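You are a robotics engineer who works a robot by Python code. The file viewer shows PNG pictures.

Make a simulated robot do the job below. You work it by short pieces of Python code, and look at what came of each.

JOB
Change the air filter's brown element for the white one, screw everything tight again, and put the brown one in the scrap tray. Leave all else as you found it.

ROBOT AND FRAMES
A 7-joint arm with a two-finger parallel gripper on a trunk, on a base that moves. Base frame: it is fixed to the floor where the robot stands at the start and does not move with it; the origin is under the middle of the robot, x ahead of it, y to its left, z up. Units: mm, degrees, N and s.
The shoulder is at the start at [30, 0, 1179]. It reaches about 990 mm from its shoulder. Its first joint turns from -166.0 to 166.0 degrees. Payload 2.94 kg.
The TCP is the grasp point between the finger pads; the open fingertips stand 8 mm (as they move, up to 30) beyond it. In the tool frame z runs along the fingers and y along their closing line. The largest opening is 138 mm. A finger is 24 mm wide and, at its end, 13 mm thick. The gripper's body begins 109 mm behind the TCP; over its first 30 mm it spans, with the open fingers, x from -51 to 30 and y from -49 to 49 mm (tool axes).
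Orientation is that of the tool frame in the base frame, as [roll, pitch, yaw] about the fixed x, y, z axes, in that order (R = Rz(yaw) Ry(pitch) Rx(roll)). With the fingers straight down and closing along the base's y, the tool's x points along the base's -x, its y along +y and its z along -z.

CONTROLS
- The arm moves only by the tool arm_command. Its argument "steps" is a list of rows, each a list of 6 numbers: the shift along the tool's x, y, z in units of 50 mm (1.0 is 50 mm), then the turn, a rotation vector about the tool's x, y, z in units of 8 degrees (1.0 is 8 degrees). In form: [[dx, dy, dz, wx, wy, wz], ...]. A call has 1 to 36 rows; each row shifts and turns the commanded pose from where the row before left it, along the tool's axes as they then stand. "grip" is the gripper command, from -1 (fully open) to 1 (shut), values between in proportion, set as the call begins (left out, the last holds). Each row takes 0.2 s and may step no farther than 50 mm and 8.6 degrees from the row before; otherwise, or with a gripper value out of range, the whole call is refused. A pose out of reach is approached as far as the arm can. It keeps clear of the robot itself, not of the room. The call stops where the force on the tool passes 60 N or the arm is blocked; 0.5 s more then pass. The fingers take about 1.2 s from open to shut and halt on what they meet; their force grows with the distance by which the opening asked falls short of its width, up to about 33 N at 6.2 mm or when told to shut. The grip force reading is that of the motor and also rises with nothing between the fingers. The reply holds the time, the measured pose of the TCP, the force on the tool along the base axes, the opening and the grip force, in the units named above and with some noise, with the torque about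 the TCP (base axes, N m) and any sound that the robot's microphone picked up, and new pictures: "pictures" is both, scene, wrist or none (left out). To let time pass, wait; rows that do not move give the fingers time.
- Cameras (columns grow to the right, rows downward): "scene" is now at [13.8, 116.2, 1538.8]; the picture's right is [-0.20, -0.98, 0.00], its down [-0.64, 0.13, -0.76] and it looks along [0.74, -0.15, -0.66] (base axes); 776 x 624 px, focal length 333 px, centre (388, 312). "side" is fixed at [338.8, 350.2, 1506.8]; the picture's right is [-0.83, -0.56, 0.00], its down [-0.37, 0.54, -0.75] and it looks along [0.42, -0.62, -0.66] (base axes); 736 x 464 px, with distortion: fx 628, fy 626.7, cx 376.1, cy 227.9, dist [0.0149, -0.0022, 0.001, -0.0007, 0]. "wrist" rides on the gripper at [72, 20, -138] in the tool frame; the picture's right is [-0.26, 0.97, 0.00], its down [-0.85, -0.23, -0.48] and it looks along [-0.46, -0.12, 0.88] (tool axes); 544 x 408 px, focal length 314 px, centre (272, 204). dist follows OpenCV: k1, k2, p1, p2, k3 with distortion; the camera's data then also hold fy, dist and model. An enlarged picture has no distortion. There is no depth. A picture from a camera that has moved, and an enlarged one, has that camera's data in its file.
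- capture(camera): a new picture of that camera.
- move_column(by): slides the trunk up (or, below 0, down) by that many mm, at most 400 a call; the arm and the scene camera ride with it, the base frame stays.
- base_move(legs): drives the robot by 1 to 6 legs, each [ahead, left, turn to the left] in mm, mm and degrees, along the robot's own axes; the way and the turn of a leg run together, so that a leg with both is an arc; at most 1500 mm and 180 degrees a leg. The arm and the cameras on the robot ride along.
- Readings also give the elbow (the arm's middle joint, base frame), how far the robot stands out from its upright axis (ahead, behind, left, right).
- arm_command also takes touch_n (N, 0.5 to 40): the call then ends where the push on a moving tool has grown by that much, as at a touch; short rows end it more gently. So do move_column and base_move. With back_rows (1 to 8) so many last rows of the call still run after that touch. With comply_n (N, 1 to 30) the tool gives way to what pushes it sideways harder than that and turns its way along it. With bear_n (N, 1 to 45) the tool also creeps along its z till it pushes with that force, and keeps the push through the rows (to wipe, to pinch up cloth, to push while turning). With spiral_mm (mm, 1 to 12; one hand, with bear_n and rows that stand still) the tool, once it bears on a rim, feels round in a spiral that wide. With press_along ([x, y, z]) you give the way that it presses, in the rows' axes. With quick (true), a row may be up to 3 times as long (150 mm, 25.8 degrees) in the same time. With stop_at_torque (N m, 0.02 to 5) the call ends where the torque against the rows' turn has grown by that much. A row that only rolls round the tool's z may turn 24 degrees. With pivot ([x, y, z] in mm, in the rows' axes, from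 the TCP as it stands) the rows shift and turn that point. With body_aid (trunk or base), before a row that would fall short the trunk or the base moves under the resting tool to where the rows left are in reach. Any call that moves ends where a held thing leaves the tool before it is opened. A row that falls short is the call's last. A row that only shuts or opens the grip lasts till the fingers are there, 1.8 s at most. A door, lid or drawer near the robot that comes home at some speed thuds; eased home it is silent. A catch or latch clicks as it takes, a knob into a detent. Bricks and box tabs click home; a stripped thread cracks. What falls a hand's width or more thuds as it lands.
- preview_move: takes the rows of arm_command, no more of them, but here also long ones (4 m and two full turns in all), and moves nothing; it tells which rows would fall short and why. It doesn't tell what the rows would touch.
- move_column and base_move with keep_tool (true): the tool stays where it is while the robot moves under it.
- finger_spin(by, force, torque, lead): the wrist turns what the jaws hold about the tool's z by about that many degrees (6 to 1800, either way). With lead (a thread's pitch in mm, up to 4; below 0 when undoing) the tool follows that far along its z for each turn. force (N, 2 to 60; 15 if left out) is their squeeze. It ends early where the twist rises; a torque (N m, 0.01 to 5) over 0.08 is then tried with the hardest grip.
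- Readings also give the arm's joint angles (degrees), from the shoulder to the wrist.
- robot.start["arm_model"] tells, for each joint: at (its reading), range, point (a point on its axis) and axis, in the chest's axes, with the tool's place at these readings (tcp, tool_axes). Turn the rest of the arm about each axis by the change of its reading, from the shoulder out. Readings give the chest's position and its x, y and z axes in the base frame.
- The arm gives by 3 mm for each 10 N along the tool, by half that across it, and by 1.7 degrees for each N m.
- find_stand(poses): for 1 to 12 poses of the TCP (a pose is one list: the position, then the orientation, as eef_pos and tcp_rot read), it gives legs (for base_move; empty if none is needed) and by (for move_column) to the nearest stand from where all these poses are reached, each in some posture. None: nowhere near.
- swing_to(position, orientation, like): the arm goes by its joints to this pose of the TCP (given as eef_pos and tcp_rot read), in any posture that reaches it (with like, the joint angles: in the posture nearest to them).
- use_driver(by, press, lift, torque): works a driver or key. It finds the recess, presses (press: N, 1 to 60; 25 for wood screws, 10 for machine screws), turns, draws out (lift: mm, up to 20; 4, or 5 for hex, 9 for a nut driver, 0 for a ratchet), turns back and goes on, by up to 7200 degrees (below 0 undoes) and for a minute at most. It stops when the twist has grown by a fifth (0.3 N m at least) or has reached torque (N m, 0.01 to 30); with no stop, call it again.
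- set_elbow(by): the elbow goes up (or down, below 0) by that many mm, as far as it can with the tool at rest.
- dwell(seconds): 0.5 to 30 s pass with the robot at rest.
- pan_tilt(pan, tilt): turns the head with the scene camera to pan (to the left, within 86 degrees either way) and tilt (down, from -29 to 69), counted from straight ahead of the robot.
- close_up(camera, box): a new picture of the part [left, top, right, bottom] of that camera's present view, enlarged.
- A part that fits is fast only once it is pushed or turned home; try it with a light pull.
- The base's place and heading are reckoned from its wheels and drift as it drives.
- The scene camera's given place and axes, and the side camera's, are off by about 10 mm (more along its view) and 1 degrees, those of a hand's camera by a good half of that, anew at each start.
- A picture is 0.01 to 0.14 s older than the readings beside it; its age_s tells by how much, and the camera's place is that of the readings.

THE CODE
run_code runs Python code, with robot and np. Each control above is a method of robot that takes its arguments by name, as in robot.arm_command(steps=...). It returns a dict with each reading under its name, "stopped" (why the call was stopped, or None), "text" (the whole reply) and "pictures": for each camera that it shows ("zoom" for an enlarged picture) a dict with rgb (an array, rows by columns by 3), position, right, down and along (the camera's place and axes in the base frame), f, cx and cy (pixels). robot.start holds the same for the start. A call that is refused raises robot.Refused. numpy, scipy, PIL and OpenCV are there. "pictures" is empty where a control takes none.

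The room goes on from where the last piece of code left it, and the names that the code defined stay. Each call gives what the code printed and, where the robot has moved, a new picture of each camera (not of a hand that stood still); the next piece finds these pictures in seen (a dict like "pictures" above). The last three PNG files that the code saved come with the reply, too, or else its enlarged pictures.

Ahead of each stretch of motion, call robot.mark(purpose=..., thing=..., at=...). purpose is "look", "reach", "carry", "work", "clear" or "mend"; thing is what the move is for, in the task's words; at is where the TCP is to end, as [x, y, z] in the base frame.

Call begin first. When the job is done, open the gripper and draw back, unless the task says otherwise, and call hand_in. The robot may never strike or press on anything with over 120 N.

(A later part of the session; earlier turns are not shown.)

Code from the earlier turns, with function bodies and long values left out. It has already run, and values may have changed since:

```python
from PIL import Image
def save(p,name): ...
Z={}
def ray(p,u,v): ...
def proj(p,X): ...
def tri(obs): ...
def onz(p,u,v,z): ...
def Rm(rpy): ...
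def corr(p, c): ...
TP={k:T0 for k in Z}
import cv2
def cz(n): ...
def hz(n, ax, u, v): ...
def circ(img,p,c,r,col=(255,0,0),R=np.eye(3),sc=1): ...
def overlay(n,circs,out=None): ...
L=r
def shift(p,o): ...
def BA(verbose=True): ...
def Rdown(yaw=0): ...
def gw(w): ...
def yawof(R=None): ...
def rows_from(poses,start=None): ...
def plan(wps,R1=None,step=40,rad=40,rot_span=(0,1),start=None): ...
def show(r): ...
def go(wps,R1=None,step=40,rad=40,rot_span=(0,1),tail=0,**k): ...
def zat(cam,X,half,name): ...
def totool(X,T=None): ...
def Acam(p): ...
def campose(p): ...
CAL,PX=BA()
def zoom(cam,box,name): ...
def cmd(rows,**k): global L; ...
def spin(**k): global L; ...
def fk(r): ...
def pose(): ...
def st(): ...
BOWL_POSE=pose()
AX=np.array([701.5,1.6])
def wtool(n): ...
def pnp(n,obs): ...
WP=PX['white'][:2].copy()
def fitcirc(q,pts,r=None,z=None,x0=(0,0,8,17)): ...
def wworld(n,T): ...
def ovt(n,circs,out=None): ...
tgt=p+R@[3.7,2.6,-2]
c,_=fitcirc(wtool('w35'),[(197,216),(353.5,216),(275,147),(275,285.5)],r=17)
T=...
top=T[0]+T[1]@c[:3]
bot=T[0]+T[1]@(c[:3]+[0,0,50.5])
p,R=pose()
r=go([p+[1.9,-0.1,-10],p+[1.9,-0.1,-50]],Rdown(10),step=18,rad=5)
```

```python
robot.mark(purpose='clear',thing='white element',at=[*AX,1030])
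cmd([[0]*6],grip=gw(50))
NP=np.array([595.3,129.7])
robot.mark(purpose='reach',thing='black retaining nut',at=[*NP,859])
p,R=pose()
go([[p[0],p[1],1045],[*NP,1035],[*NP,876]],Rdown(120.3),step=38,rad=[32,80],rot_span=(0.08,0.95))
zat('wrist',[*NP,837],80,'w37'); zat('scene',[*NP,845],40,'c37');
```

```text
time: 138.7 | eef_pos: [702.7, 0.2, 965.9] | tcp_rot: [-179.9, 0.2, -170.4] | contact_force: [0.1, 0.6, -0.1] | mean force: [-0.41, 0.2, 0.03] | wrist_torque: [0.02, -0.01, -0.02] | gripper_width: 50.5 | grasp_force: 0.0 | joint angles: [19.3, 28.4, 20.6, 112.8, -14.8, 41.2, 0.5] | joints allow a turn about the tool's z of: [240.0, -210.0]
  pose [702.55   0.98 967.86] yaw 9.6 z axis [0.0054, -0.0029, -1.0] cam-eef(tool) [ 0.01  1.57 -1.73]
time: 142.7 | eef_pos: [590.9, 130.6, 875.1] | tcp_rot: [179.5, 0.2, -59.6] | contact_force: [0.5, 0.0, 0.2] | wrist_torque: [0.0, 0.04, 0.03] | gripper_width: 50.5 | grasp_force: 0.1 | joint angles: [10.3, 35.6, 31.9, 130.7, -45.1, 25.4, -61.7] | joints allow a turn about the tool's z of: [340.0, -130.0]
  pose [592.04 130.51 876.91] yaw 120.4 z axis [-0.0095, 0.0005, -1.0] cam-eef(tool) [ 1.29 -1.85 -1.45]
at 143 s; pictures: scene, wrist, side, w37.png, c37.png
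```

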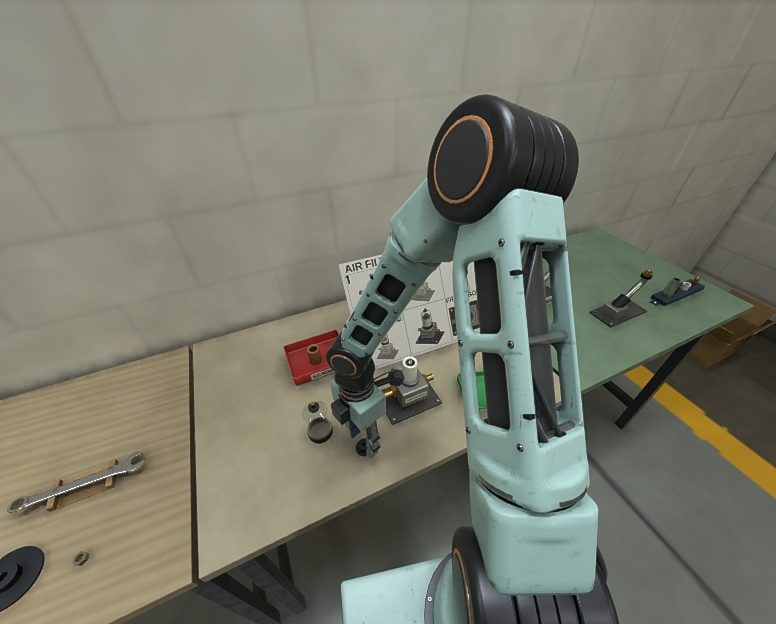

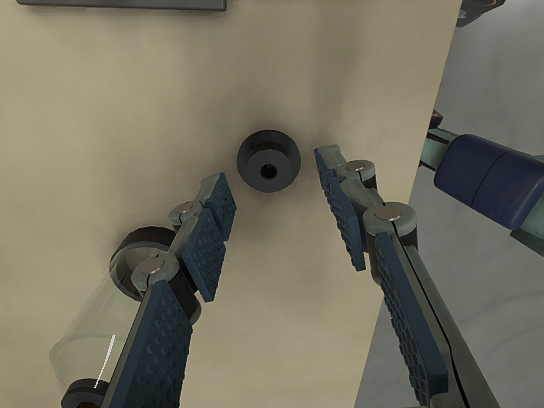

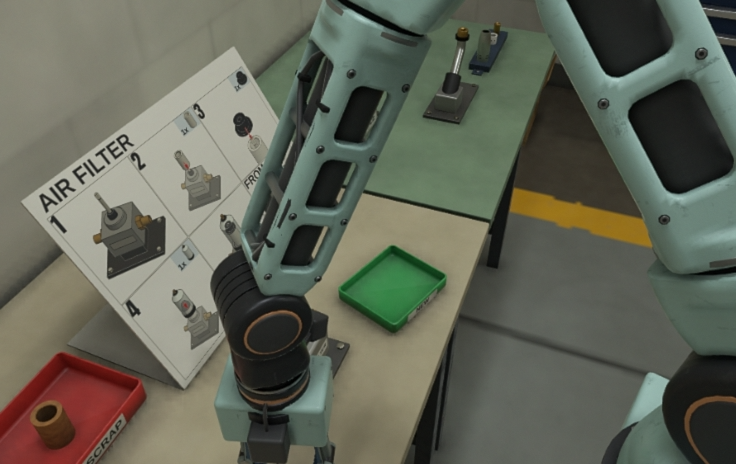

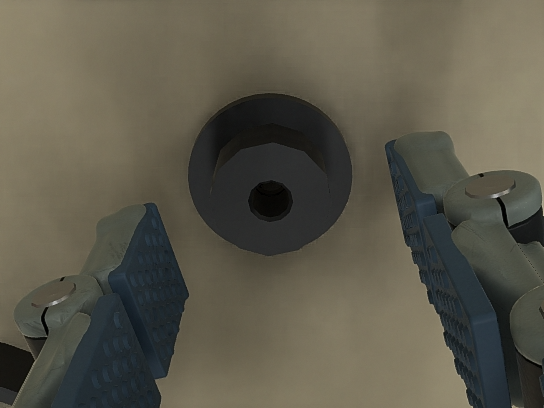

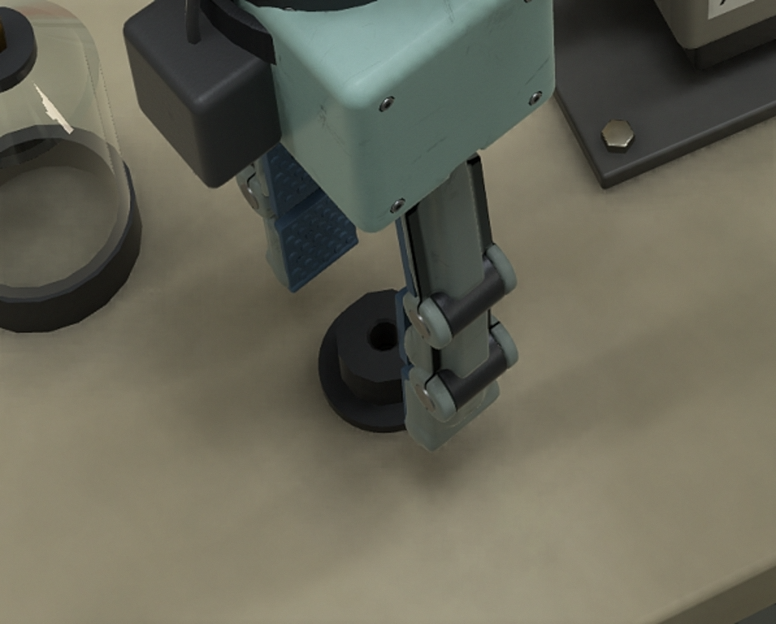

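```python
c,_=fitcirc(wtool('w37'),[(188,174),(352,174),(270,98),(270,250)],r=20,x0=(0,0,50,20)); print(c)
for z in (39,40,41): print(onz(wtool('w37'),270.5,201,z))
print('before',onz(wtool('w29'),273.5,203,22.3), fitcirc(wtool('w29'),[(197,160),(203,143),(228,112),(322,115)],r=20,x0=(0,0,36,20)))
T=TP['w37']; print(totool([*NP,836.6],T))
X,e=tri([(wworld('w37',T),270.5,201),(cz('c37'),383,335)]); print(X,totool(X,T),e)
X,e=tri([(wworld('w37',T),490,185),(cz('c37'),423,396)]); print('jd',X,totool(X,T),e)
n=onz(wtool('w37'),270.5,201,40)
ovt('w37',[(n,14),(n+[0,0,13.5],20),(n+[0,0,17.5],20)])
n0=onz(wtool('w29'),273.5,203,22.3)
ovt('w29',[(n0,14),(n0+[0,0,13.5],20),(n0+[0,0,17.5],20)])
```

```text
[ 2.78 -2.16 54.04 20.  ]
[ 2.73 -2.   39.  ]
[ 2.33 -2.11 40.  ]
[ 1.93 -2.22 41.  ]
before [-0.18 -0.04 22.3 ] (array([-0.25, -0.02, 40.96, 20.  ]), 0.10595970708484452)
[ 2.56 -2.72 40.28]
[594.48 131.25 833.6 ] [ 0.82 -2.82 43.29] [0.4, 0.4]
jd [558.3  114.97 859.04] [-3.57 36.82 18.18] [9.3, 9.3]
at 143 s; pictures: w37o.png, w29o.png
```

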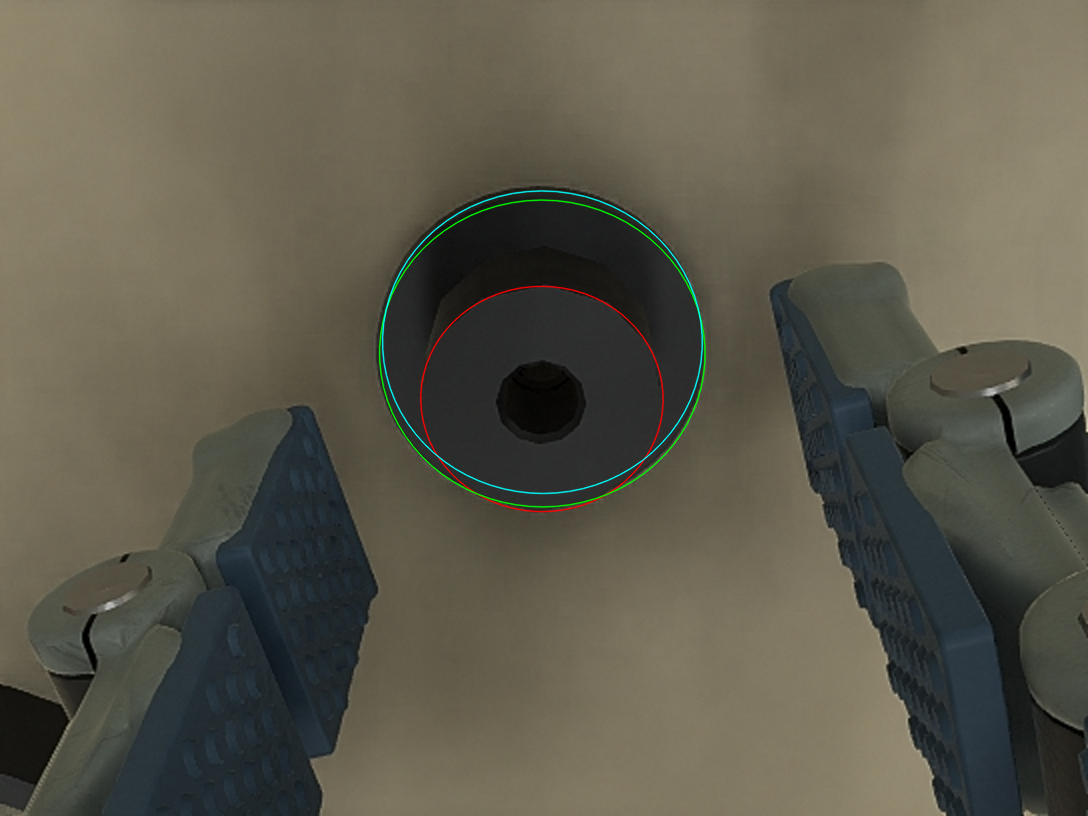

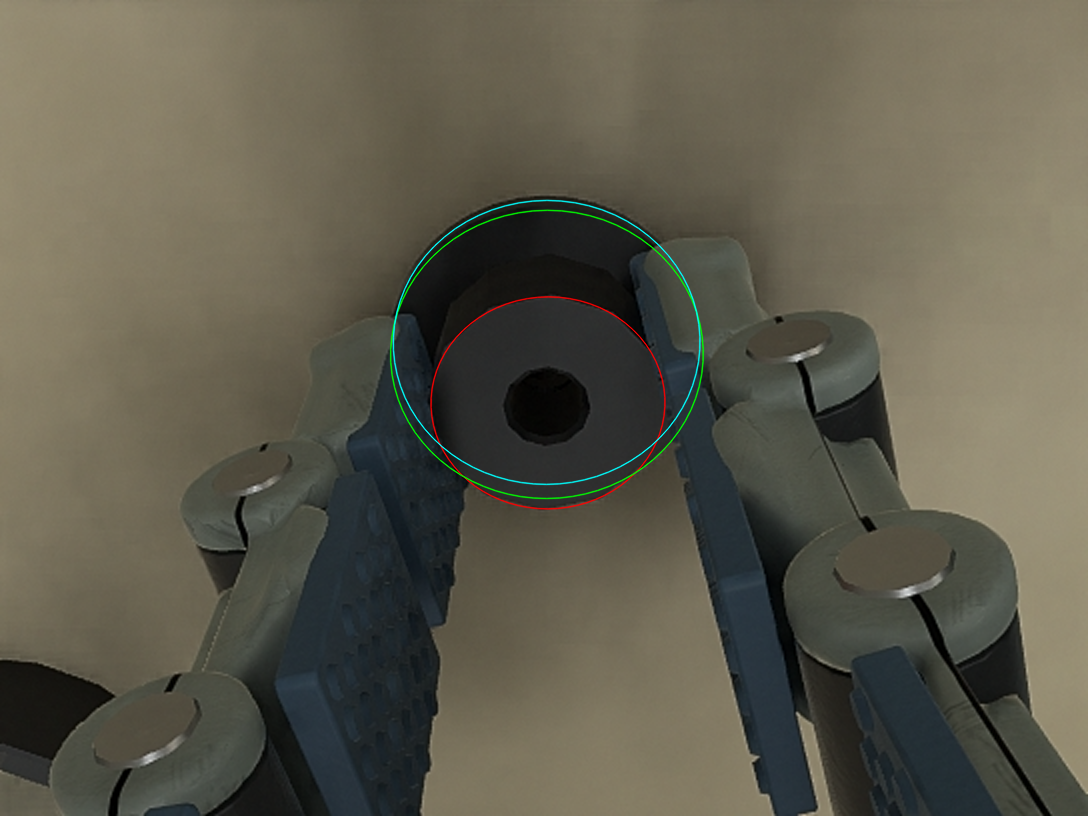

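```python
p,R=pose(); N=p+R@[2.35,-2.15,40.0]; R1=Rdown(120.3)
tgt=N-R1@[-0.1,0,22.3]
robot.mark(purpose='reach',thing='black retaining nut',at=[float(x) for x in tgt])
go([tgt],R1,step=12,grip=gw(38))
cmd([[0]*6],grip=1)
assert 25<L['gripper_width']<30
zat('wrist',[*NP,837],80,'w38')
robot.mark(purpose='carry',thing='black retaining nut',at=[*AX,1005])
p,R=pose()
go([[p[0],p[1],1050],[*AX,1050],[*AX,1022]],Rdown(120),step=38,rad=[80,25])
zat('wrist',[*AX,975],110,'w39'); zat('side',[*AX,975],40,'s39');zat('scene',[*AX,975],35,'c39');
```

```text
time: 143.6 | eef_pos: [596.3, 128.5, 857.7] | tcp_rot: [179.9, 0.0, -59.7] | contact_force: [-1.3, -0.3, 0.0] | wrist_torque: [0.0, 0.01, -0.01] | gripper_width: 38.2 | grasp_force: 0.0 | joint angles: [7.4, 37.6, 28.1, 130.3, -48.3, 22.7, -58.9] | joints allow a turn about the tool's z of: [340.0, -130.0]
  pose [596.33 128.93 859.69] yaw 120.3 z axis [0.0006, -0.0002, -1.0] cam-eef(tool) [-0.7  -0.49 -1.77]
time: 144.3 | eef_pos: [596.5, 129.0, 857.9] | tcp_rot: [-179.9, 0.1, -59.7] | contact_force: [0.7, 0.2, 0.3] | mean force: [-0.17, -0.12, 0.2] | wrist_torque: [0.02, 0.01, 0.01] | gripper_width: 27.4 | grasp_force: 32.5 | joint angles: [7.6, 37.5, 28.2, 130.4, -48.3, 22.4, -59.0] | joints allow a turn about the tool's z of: [340.0, -130.0]
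  pose [596.47 129.46 859.48] yaw 120.3 z axis [0.0038, 0.0047, -1.0] cam-eef(tool) [-0.83 -0.42 -0.96]
time: 147.0 | eef_pos: [701.2, -0.1, 1020.6] | tcp_rot: [180.0, -0.1, -59.8] | contact_force: [0.3, -0.8, 0.1] | wrist_torque: [0.01, 0.0, 0.01] | gripper_width: 27.4 | grasp_force: 33.2 | joint angles: [39.7, 28.2, 46.4, 110.7, -25.9, 52.0, -100.7] | joints allow a turn about the tool's z of: [350.0, -100.0]
  pose [ 701.5     0.54 1021.39] yaw 120.3 z axis [0.0006, -0.0001, -1.0] cam-eef(tool) [-0.8  -1.17  0.62]
at 147 s; pictures: scene, wrist, side, w39.png, s39.png, c39.png
```

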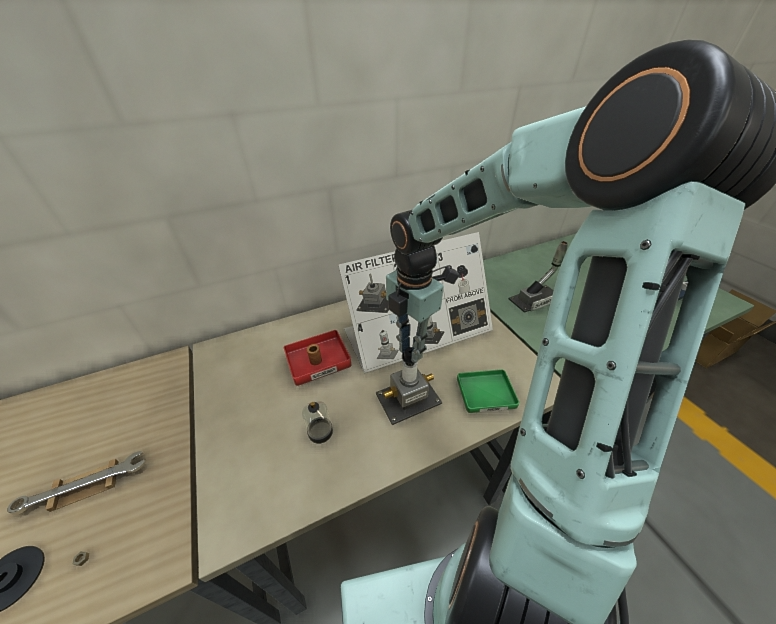

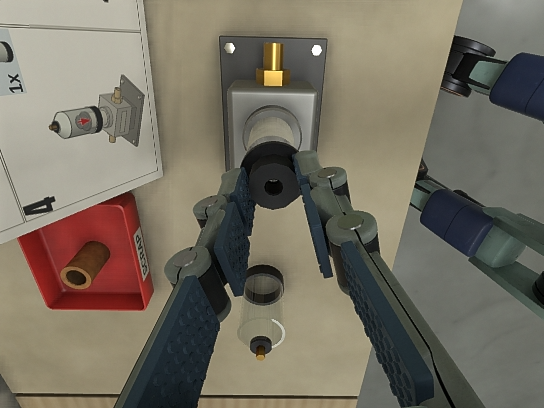

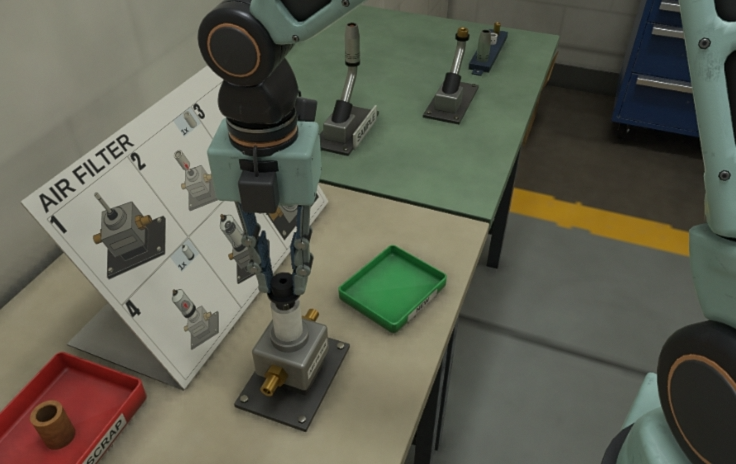

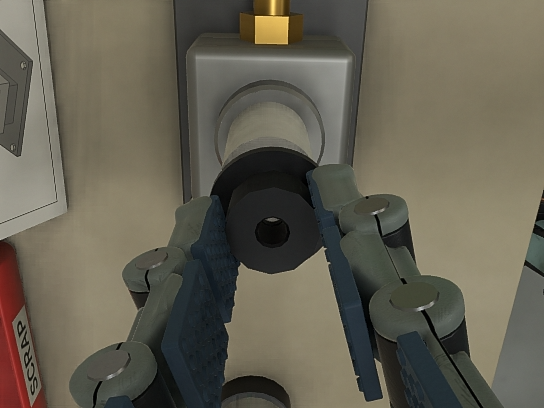

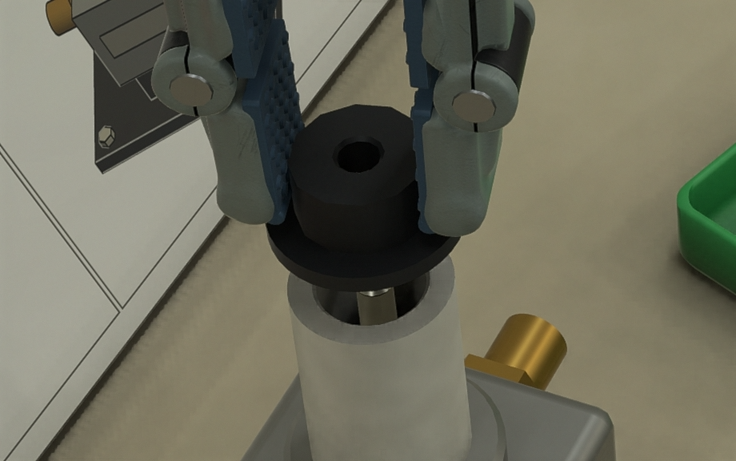

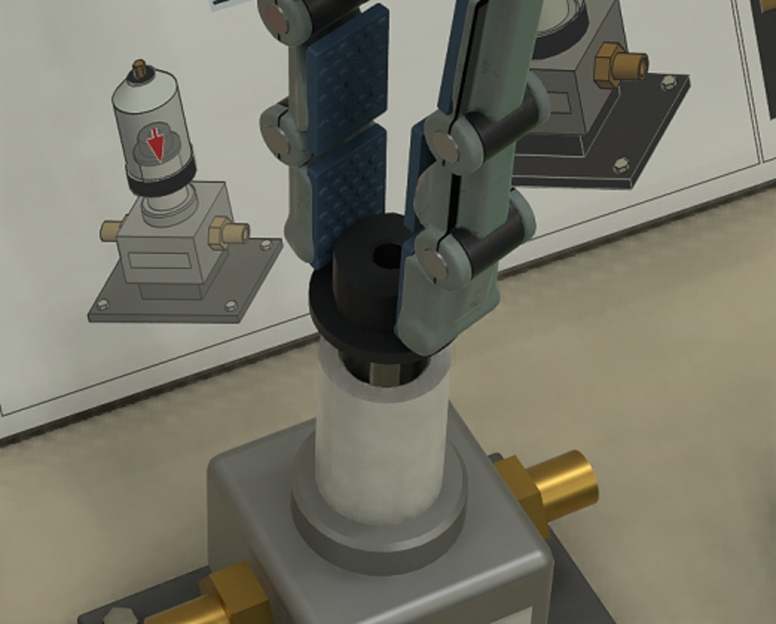

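```python
n=onz(wtool('w39'),272.5,233,22.5); print('nut in hand',n)
print('was',hz('s25',AX,354.5,131.5),hz('c25',AX,391,247), tri([(cz('s25'),354.5,131.5),(cz('c25'),391,247)]))
print('now',hz('s39',AX,359,156),hz('c39',AX,388.5,256), tri([(cz('s39'),359,156),(cz('c39'),388.5,256)]))
print('stud',hz('s39',AX,377,305),hz('c39',AX,385,372))
zoom('wrist',[190,25,360,150],'w39b')
Z['w39f']=dict(seen['wrist'],cam='wrist',stand=1);TP['w39f']=TP['w39']
T=pnp('w39f',[(PX['bD'],229.8,48.3),(PX['bA'],316.6,49.8)])
N=T[0]+T[1]@n; print(N)
overlay('c39',[(N,14),(N-[0,0,13.5],20.2),(N,4.7)]);overlay('s39',[(N,14),(N-[0,0,13.5],20.2),(N,4.7)])
```

```text
nut in hand [-0.36 -0.03 22.5 ]
was (np.float64(978.0), 0.1) (np.float64(977.8), -0.0) (array([701.7 ,   1.53, 977.67]), [0.1, 0.1])
now (np.float64(997.2), 0.1) (np.float64(997.2), 0.5) (array([700.87,   2.32, 998.12]), [0.0, 0.0])
stud (np.float64(953.1), 0.3) (np.float64(952.4), -0.0)
pnp [ 700.86    1.83 1021.47] [-0.64  1.29  0.08  0.07  0.03 -0.03] [ 0.  -0.1  0.1  0.8]
[700.7    2.18 998.97]
at 147 s; pictures: w39b.png, c39o.png, s39o.png
```

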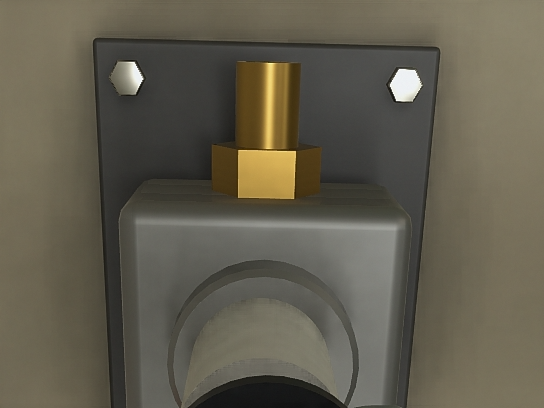

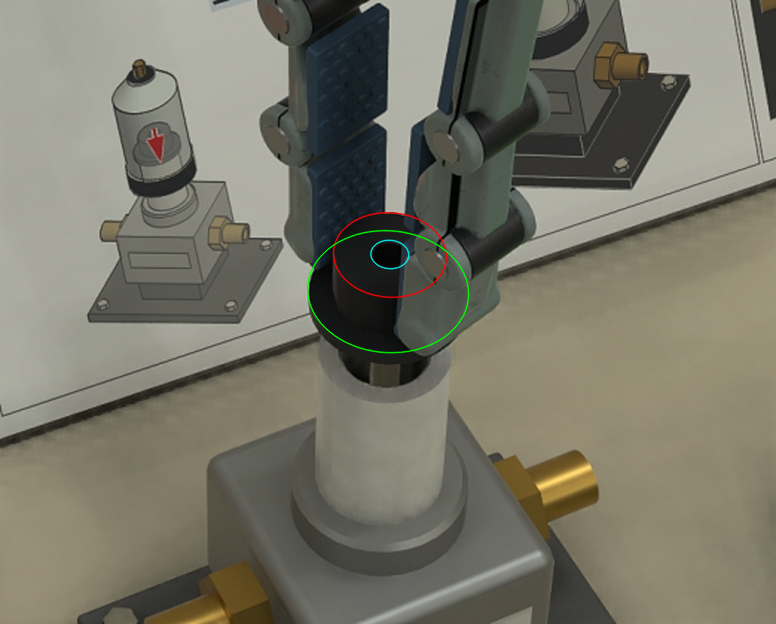

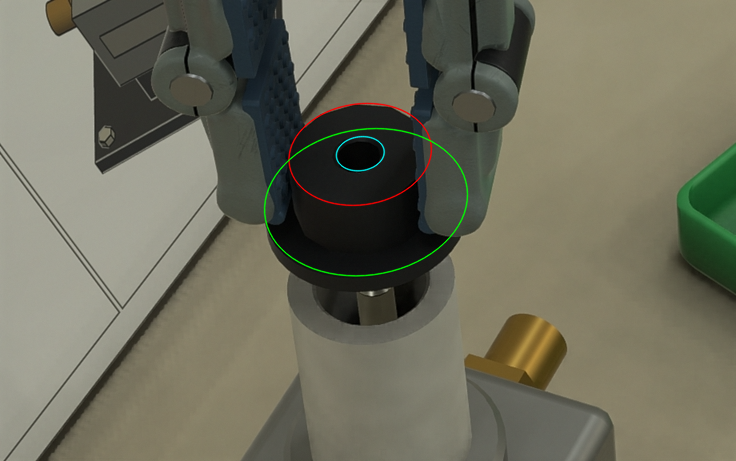

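```python
robot.mark(purpose='carry',thing='black retaining nut',at=[*AX,1005])
p,R=pose()
ps=[(p+[0.7,-0.6,-d],R) for d in (3,6,8,9.5,11,12.5,14,15.5,17,18.5,20,21.5)]
cmd(rows_from(ps),touch_n=5)
zat('wrist',[*AX,975],90,'w40'); zat('side',[*AX,975],40,'s40');zat('scene',[*AX,975],35,'c40');
```

```text
time: 149.3 | eef_pos: [702.3, 0.3, 1004.5] | tcp_rot: [-179.9, 0.0, -59.8] | contact_force: [0.0, -0.3, -0.1] | wrist_torque: [0.02, -0.01, -0.03] | gripper_width: 27.4 | grasp_force: 32.8 | joint angles: [39.6, 30.3, 46.5, 111.2, -28.4, 50.5, -98.6] | joints allow a turn about the tool's z of: [350.0, -100.0] | stopped in row 9: the force on the tool changed by as much as was asked; the commanded pose now lies on the row's line, as far along as the tool got
  pose [ 702.49    0.57 1006.65] yaw 120.2 z axis [0.0011, 0.0016, -1.0] cam-eef(tool) [-0.28 -0.6  -2.1 ]
at 149 s; pictures: scene, wrist, side, w40.png, s40.png, c40.png
```

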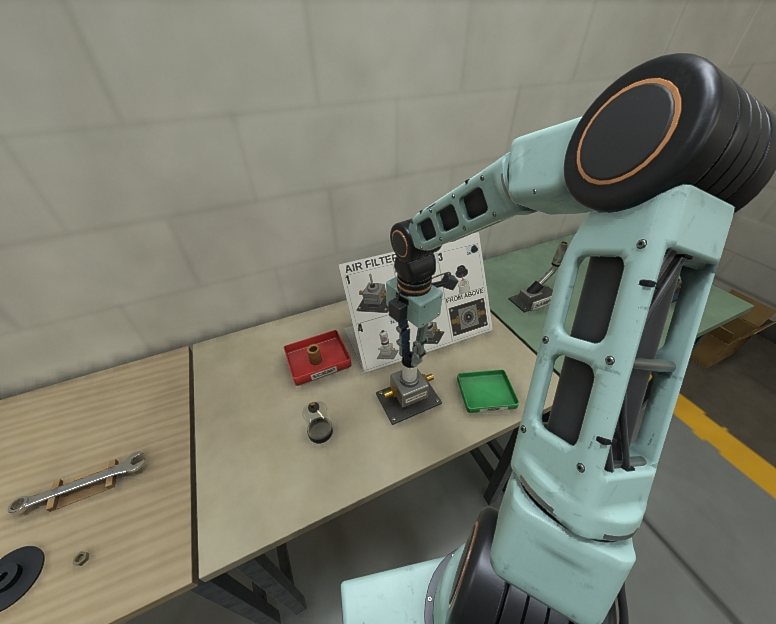

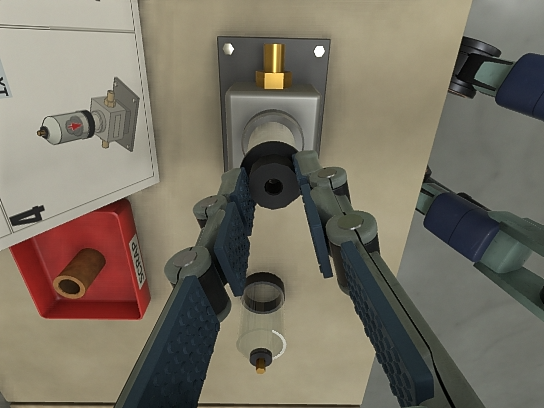

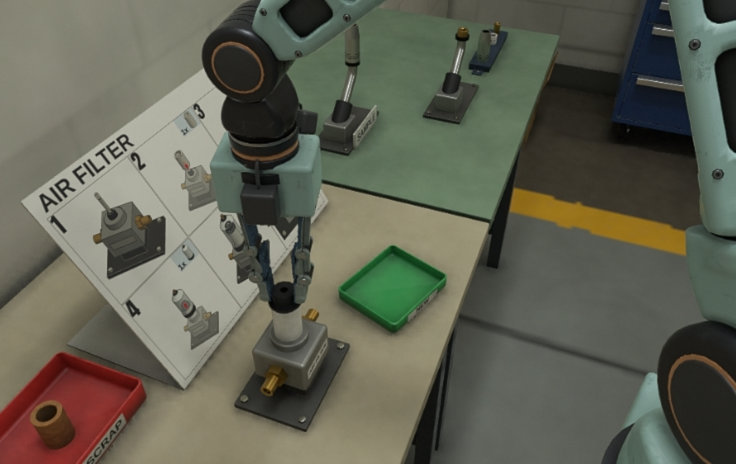

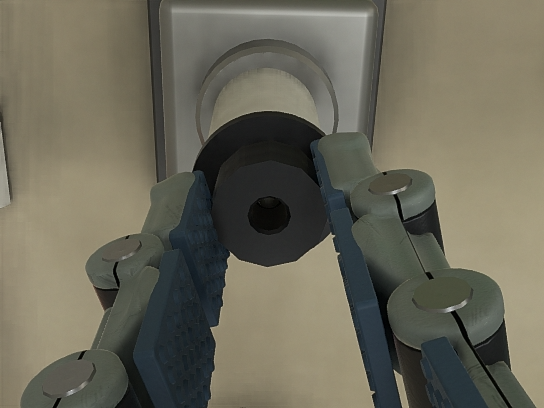

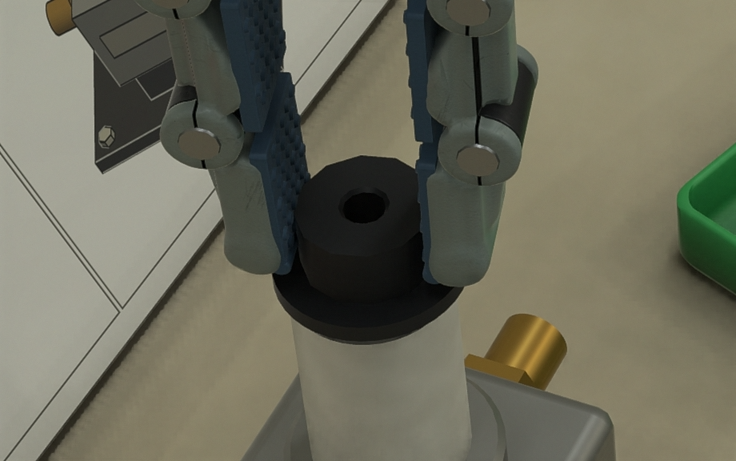

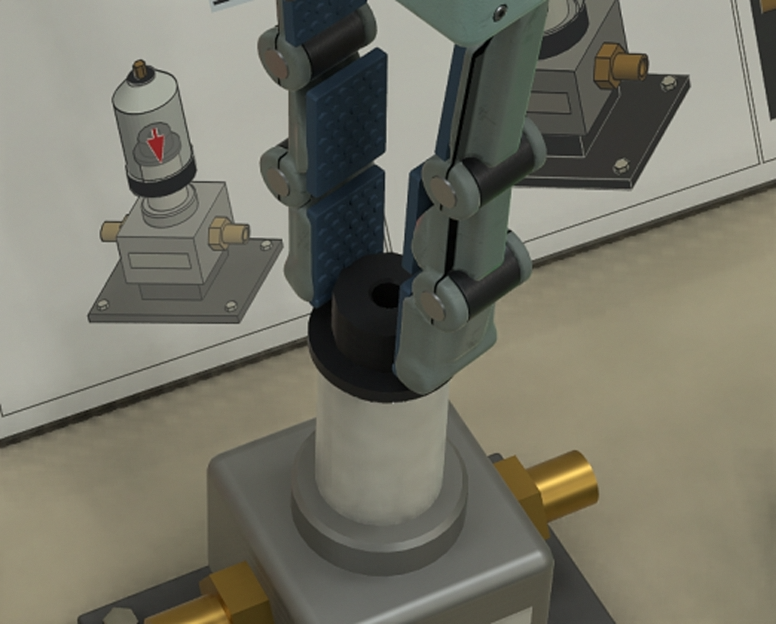

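```python
print(tri([(cz('s40'),365,206),(cz('c40'),386.5,295)]))
robot.mark(purpose='work',thing='black retaining nut',at=[*AX,1000])
spin(by=1800,lead=1.25,force=20,torque=0.15)
zat('wrist',[*AX,975],90,'w41'); zat('side',[*AX,975],40,'s41');zat('scene',[*AX,975],35,'c41');
```

```text
(array([701.13,   2.14, 983.34]), [0.1, 0.1])
time: 204.3 | eef_pos: [701.8, -0.3, 997.9] | tcp_rot: [-179.5, -0.1, 175.1] | contact_force: [-0.1, 0.0, 0.2] | mean force: [-0.34, 0.04, -0.45] | wrist_torque: [-0.01, -0.01, 0.01] | gripper_width: 41.2 | grasp_force: 0.1 | joint angles: [1.1, 23.5, -1.0, 111.5, -0.1, 45.2, 2.7] | fingers rolled: 1444.0 | strokes: 10 | stopped: the twist at the wrist rose to the torque asked for
  pose [702.13   0.62 999.94] yaw -4.8 z axis [-0.0024, -0.0099, -0.9999] cam-eef(tool) [-0.49  1.85 -1.91]
at 204 s; pictures: scene, wrist, side, w41.png, s41.png, c41.png
```

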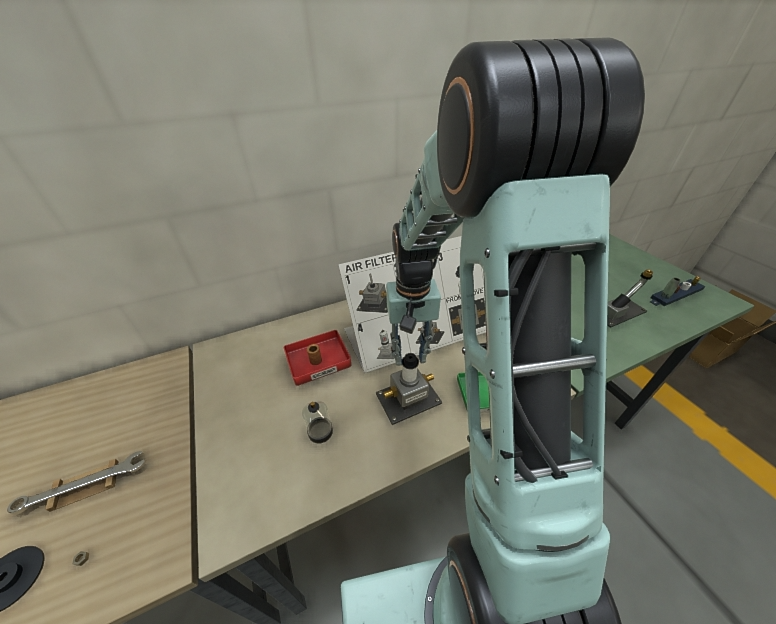

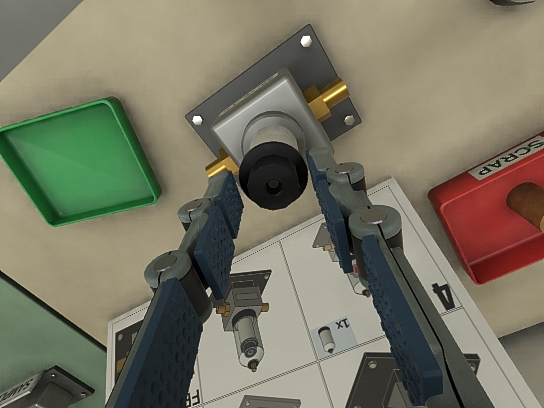

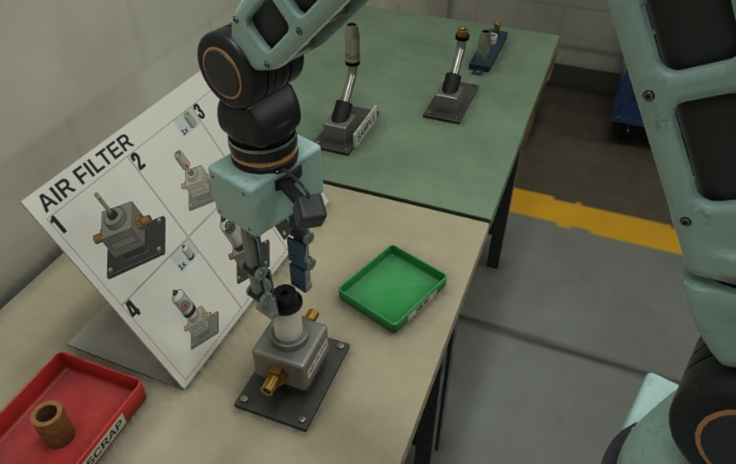

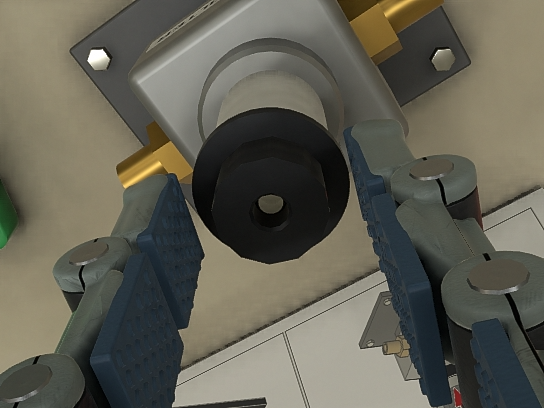

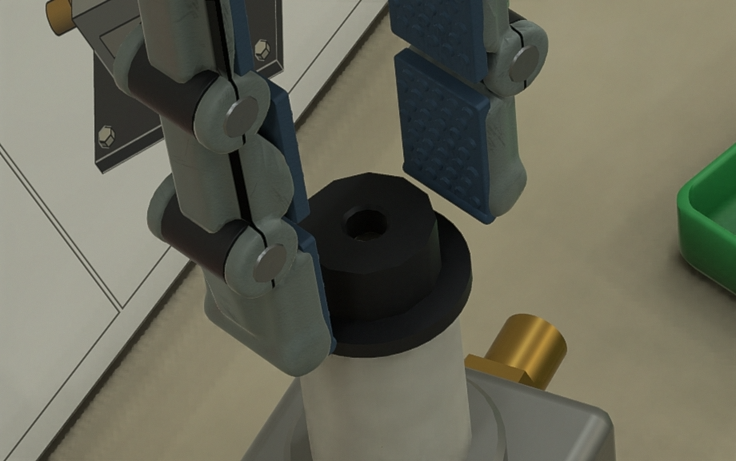

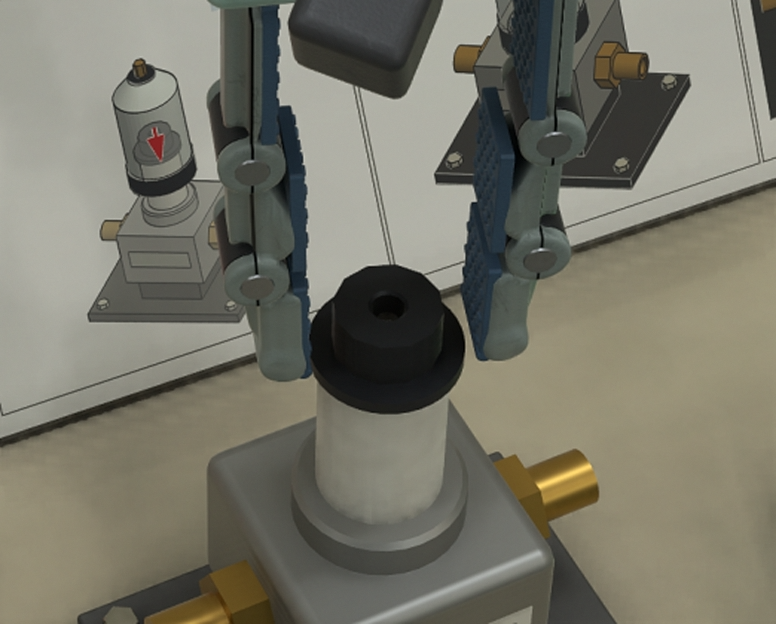

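```python
print(tri([(cz('s41'),366,223),(cz('c41'),388,306.5)]), hz('s41',AX,366,223),hz('c41',AX,388,306.5))
n=onz(wtool('w41'),270,211,21.7); print(n)
def bright(nm,box,sc=4):
    im=Z[nm]['rgb'][box[1]:box[3],box[0]:box[2]].astype(float)
    return cv2.resize((255*(im/255)**0.45).astype(np.uint8),None,fx=sc,fy=sc,interpolation=cv2.INTER_CUBIC)
Image.fromarray(np.hstack([bright('w27',[197,135,337,275]),bright('w41',[200,141,340,281])])).save('cmp.png')
zat('side',[701.5,1.8,945],45,'s42')
Image.fromarray(np.hstack([bright('s25',[260,70,460,290],3),bright('s42',[260,70,460,290],3)])).save('cmp2.png')
```

```text
(array([702.33,   1.31, 976.91]), [0.1, 0.1]) (np.float64(977.9), 0.4) (np.float64(977.8), -0.0)
[ 0.43 -0.21 21.7 ]
at 204 s; pictures: cmp.png, s42.png, cmp2.png
```

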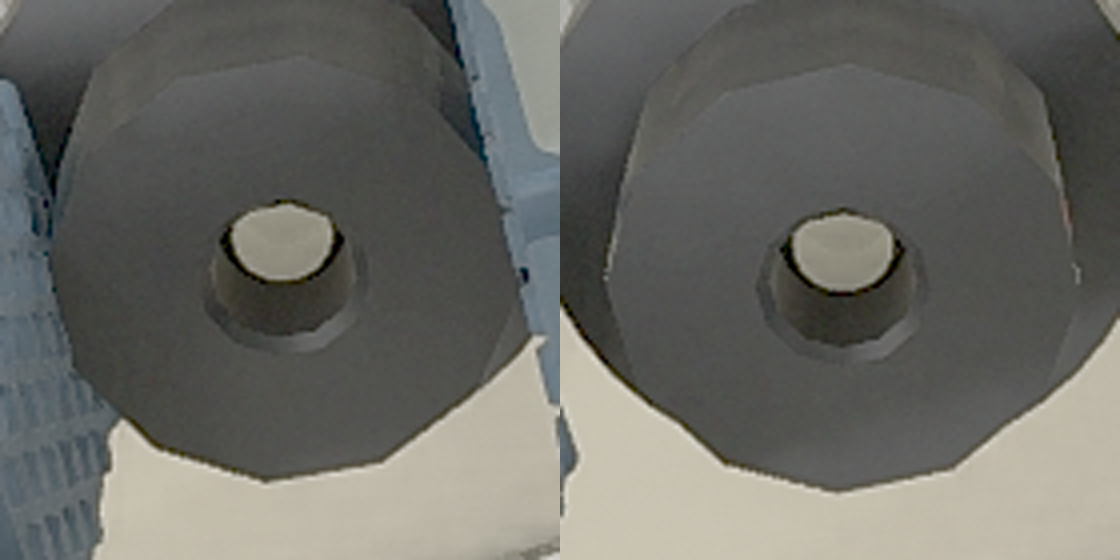

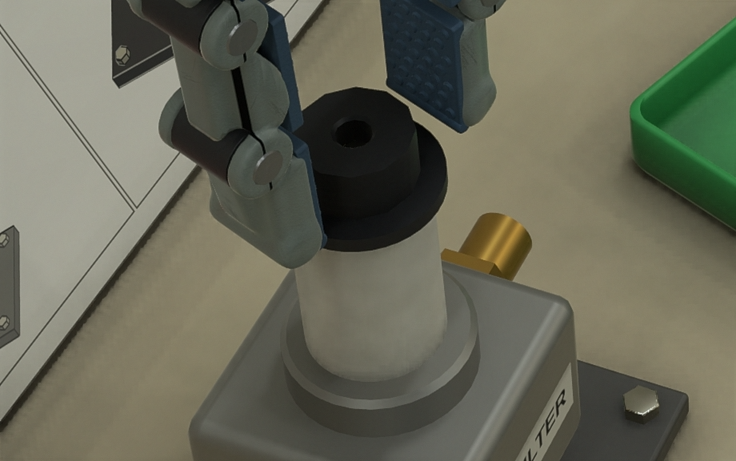

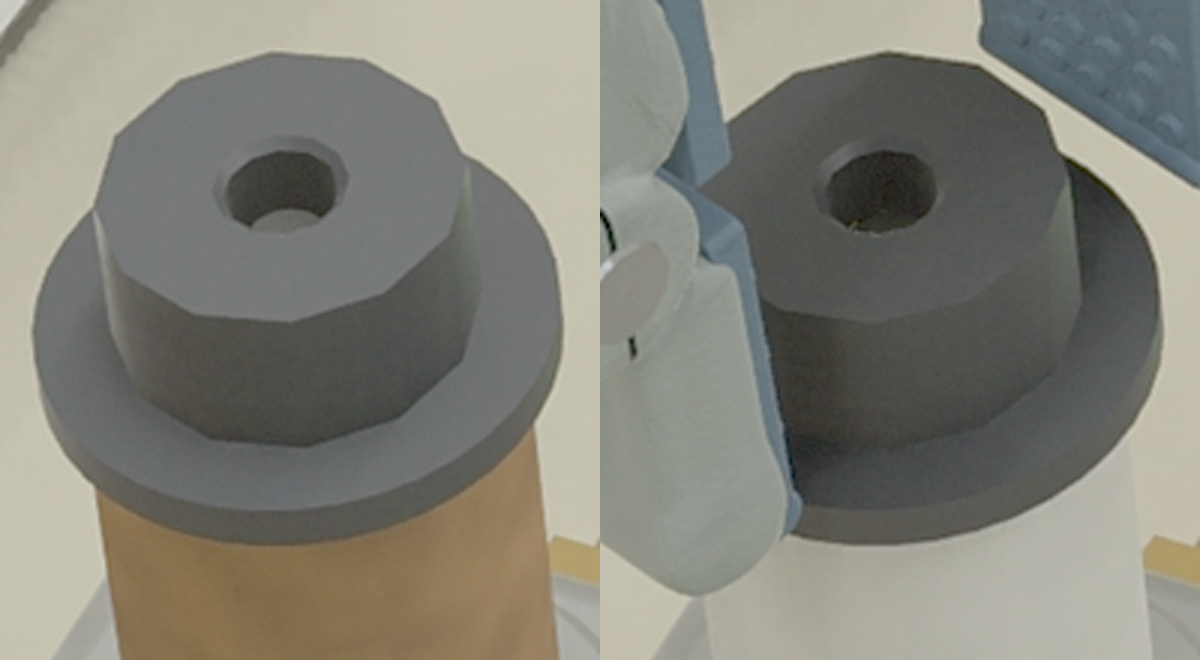

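```python
robot.mark(purpose='work',thing='black retaining nut',at=[*AX,1000])
cmd([[0]*6],grip=1)
if abs(L['wrist_torque'][2])<0.2:
    cmd([[0,0,0,0,0,0.5/8]]*8,stop_at_torque=max(0.08,0.24-abs(L['wrist_torque'][2])))
zat('wrist',[*AX,975],90,'w43');
```

```text
time: 205.1 | eef_pos: [701.7, -0.3, 997.9] | tcp_rot: [-179.5, -0.1, 175.1] | contact_force: [0.4, -0.5, -0.1] | mean force: [0.0, -0.06, -0.03] | wrist_torque: [-0.05, -0.01, 0.0] | gripper_width: 27.1 | grasp_force: 33.0 | joint angles: [1.1, 23.5, -1.0, 111.5, 0.0, 45.2, 2.7] | joints allow a turn about the tool's z of: [220.0, -230.0]
  pose [702.07   0.63 999.94] yaw -4.8 z axis [-0.0026, -0.0098, -0.9999] cam-eef(tool) [-0.57  1.88 -1.9 ]
time: 208.0 | eef_pos: [701.7, -0.4, 997.9] | tcp_rot: [-179.6, 0.1, 171.8] | contact_force: [0.0, -0.1, 0.2] | wrist_torque: [0.04, 0.02, 0.03] | gripper_width: 27.1 | grasp_force: 33.4 | joint angles: [0.7, 23.4, -1.7, 111.6, 0.5, 45.0, 5.4] | joints allow a turn about the tool's z of: [220.0, -230.0] | stopped in row 8: the torque grew by the amount asked; the commanded pose is now the measured one
  pose [701.37   0.78 999.94] yaw -8.0 z axis [-0.0007, -0.0077, -1.0] cam-eef(tool) [ 0.98  2.21 -1.9 ]
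at 208 s; pictures: scene, wrist, side, w43.png
```

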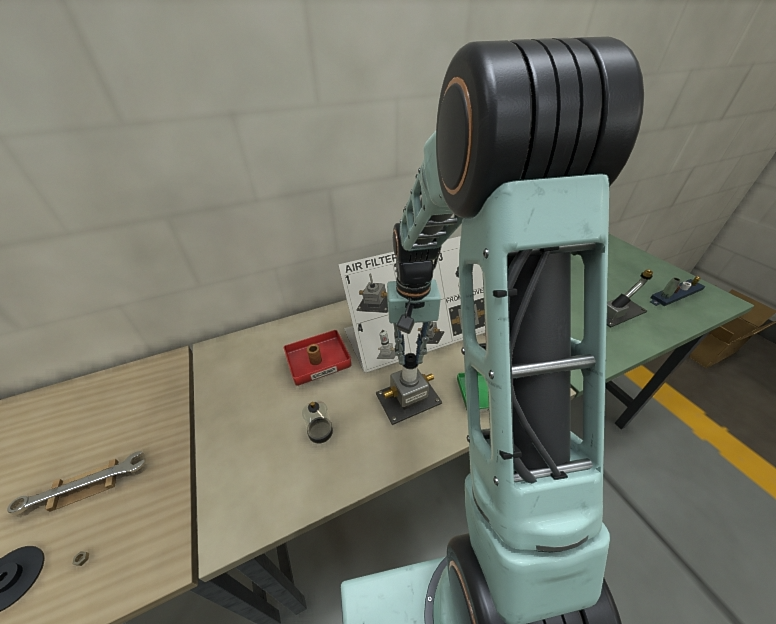

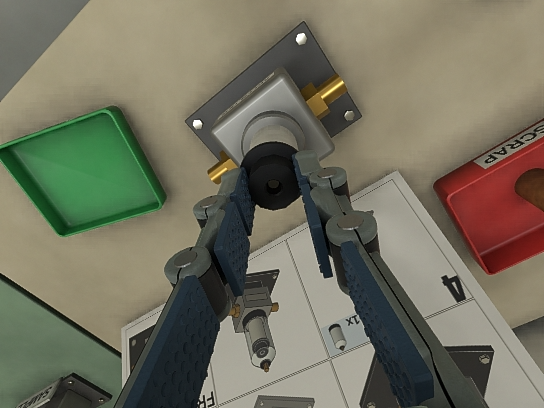

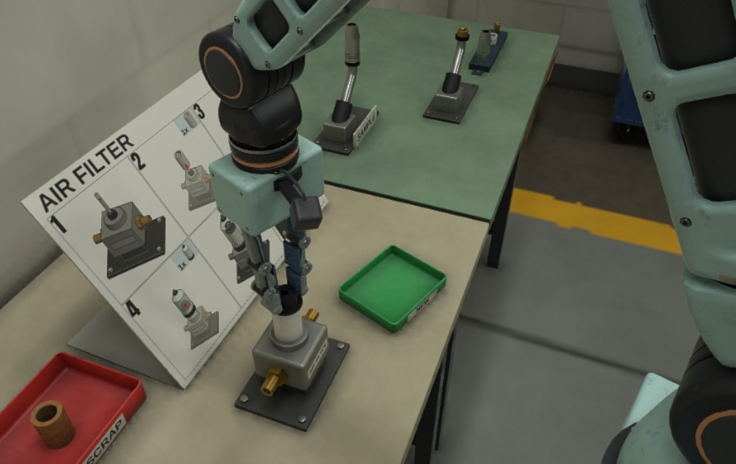

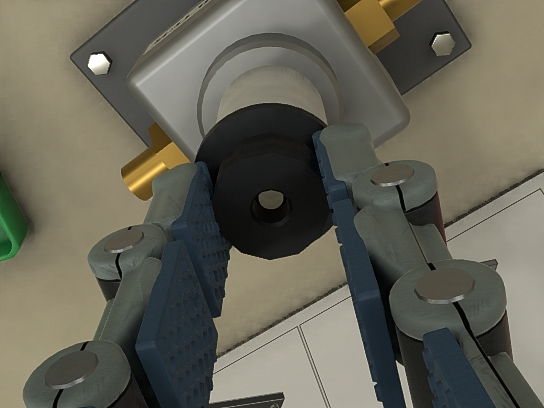

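```python
robot.mark(purpose='clear',thing='black retaining nut',at=[*AX,1040])
cmd([[0]*6],grip=gw(74))
BP=(BOWL_POSE[0]+BOWL_POSE[1]@[-1.1,0.2,0])[:2]; print(BP)
robot.mark(purpose='reach',thing='air filter bowl',at=[*BP,892])
p,R=pose()
go([[p[0],p[1],1045],[*BP,1040],[*BP,925]],Rdown(110.3),step=38,rad=[28,60],rot_span=(0.05,0.95))
zat('wrist',[*BP,890],100,'w44'); zat('scene',[*BP,885],42,'c44'); zat('side',[*AX,945],45,'s44');
```

```text
time: 209.0 | eef_pos: [701.6, -0.3, 997.8] | tcp_rot: [-179.6, 0.1, 171.8] | contact_force: [0.0, -0.3, -1.0] | mean force: [0.08, 0.06, -0.06] | wrist_torque: [-0.01, 0.01, -0.02] | gripper_width: 74.0 | grasp_force: 0.1 | joint angles: [0.7, 23.4, -1.7, 111.6, 0.5, 45.0, 5.4] | joints allow a turn about the tool's z of: [220.0, -230.0]
  pose [701.29   0.83 999.88] yaw -8.1 z axis [-0.0011, -0.0076, -1.0] cam-eef(tool) [ 0.92  2.11 -1.97]
[653.94 226.13]
time: 213.0 | eef_pos: [653.9, 224.0, 922.7] | tcp_rot: [179.9, 0.0, -69.5] | contact_force: [-1.0, -0.1, 0.0] | wrist_torque: [0.0, -0.03, -0.01] | gripper_width: 74.0 | grasp_force: 0.1 | joint angles: [-8.7, 34.4, 22.9, 112.9, -21.4, 36.9, -65.3] | joints allow a turn about the tool's z of: [310.0, -140.0]
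  pose [654.52 225.1  924.68] yaw 110.6 z axis [-0.0011, 0.0006, -1.0] cam-eef(tool) [-1.64 -1.93 -1.76]
at 213 s; pictures: scene, wrist, side, w44.png, c44.png, s44.png
```

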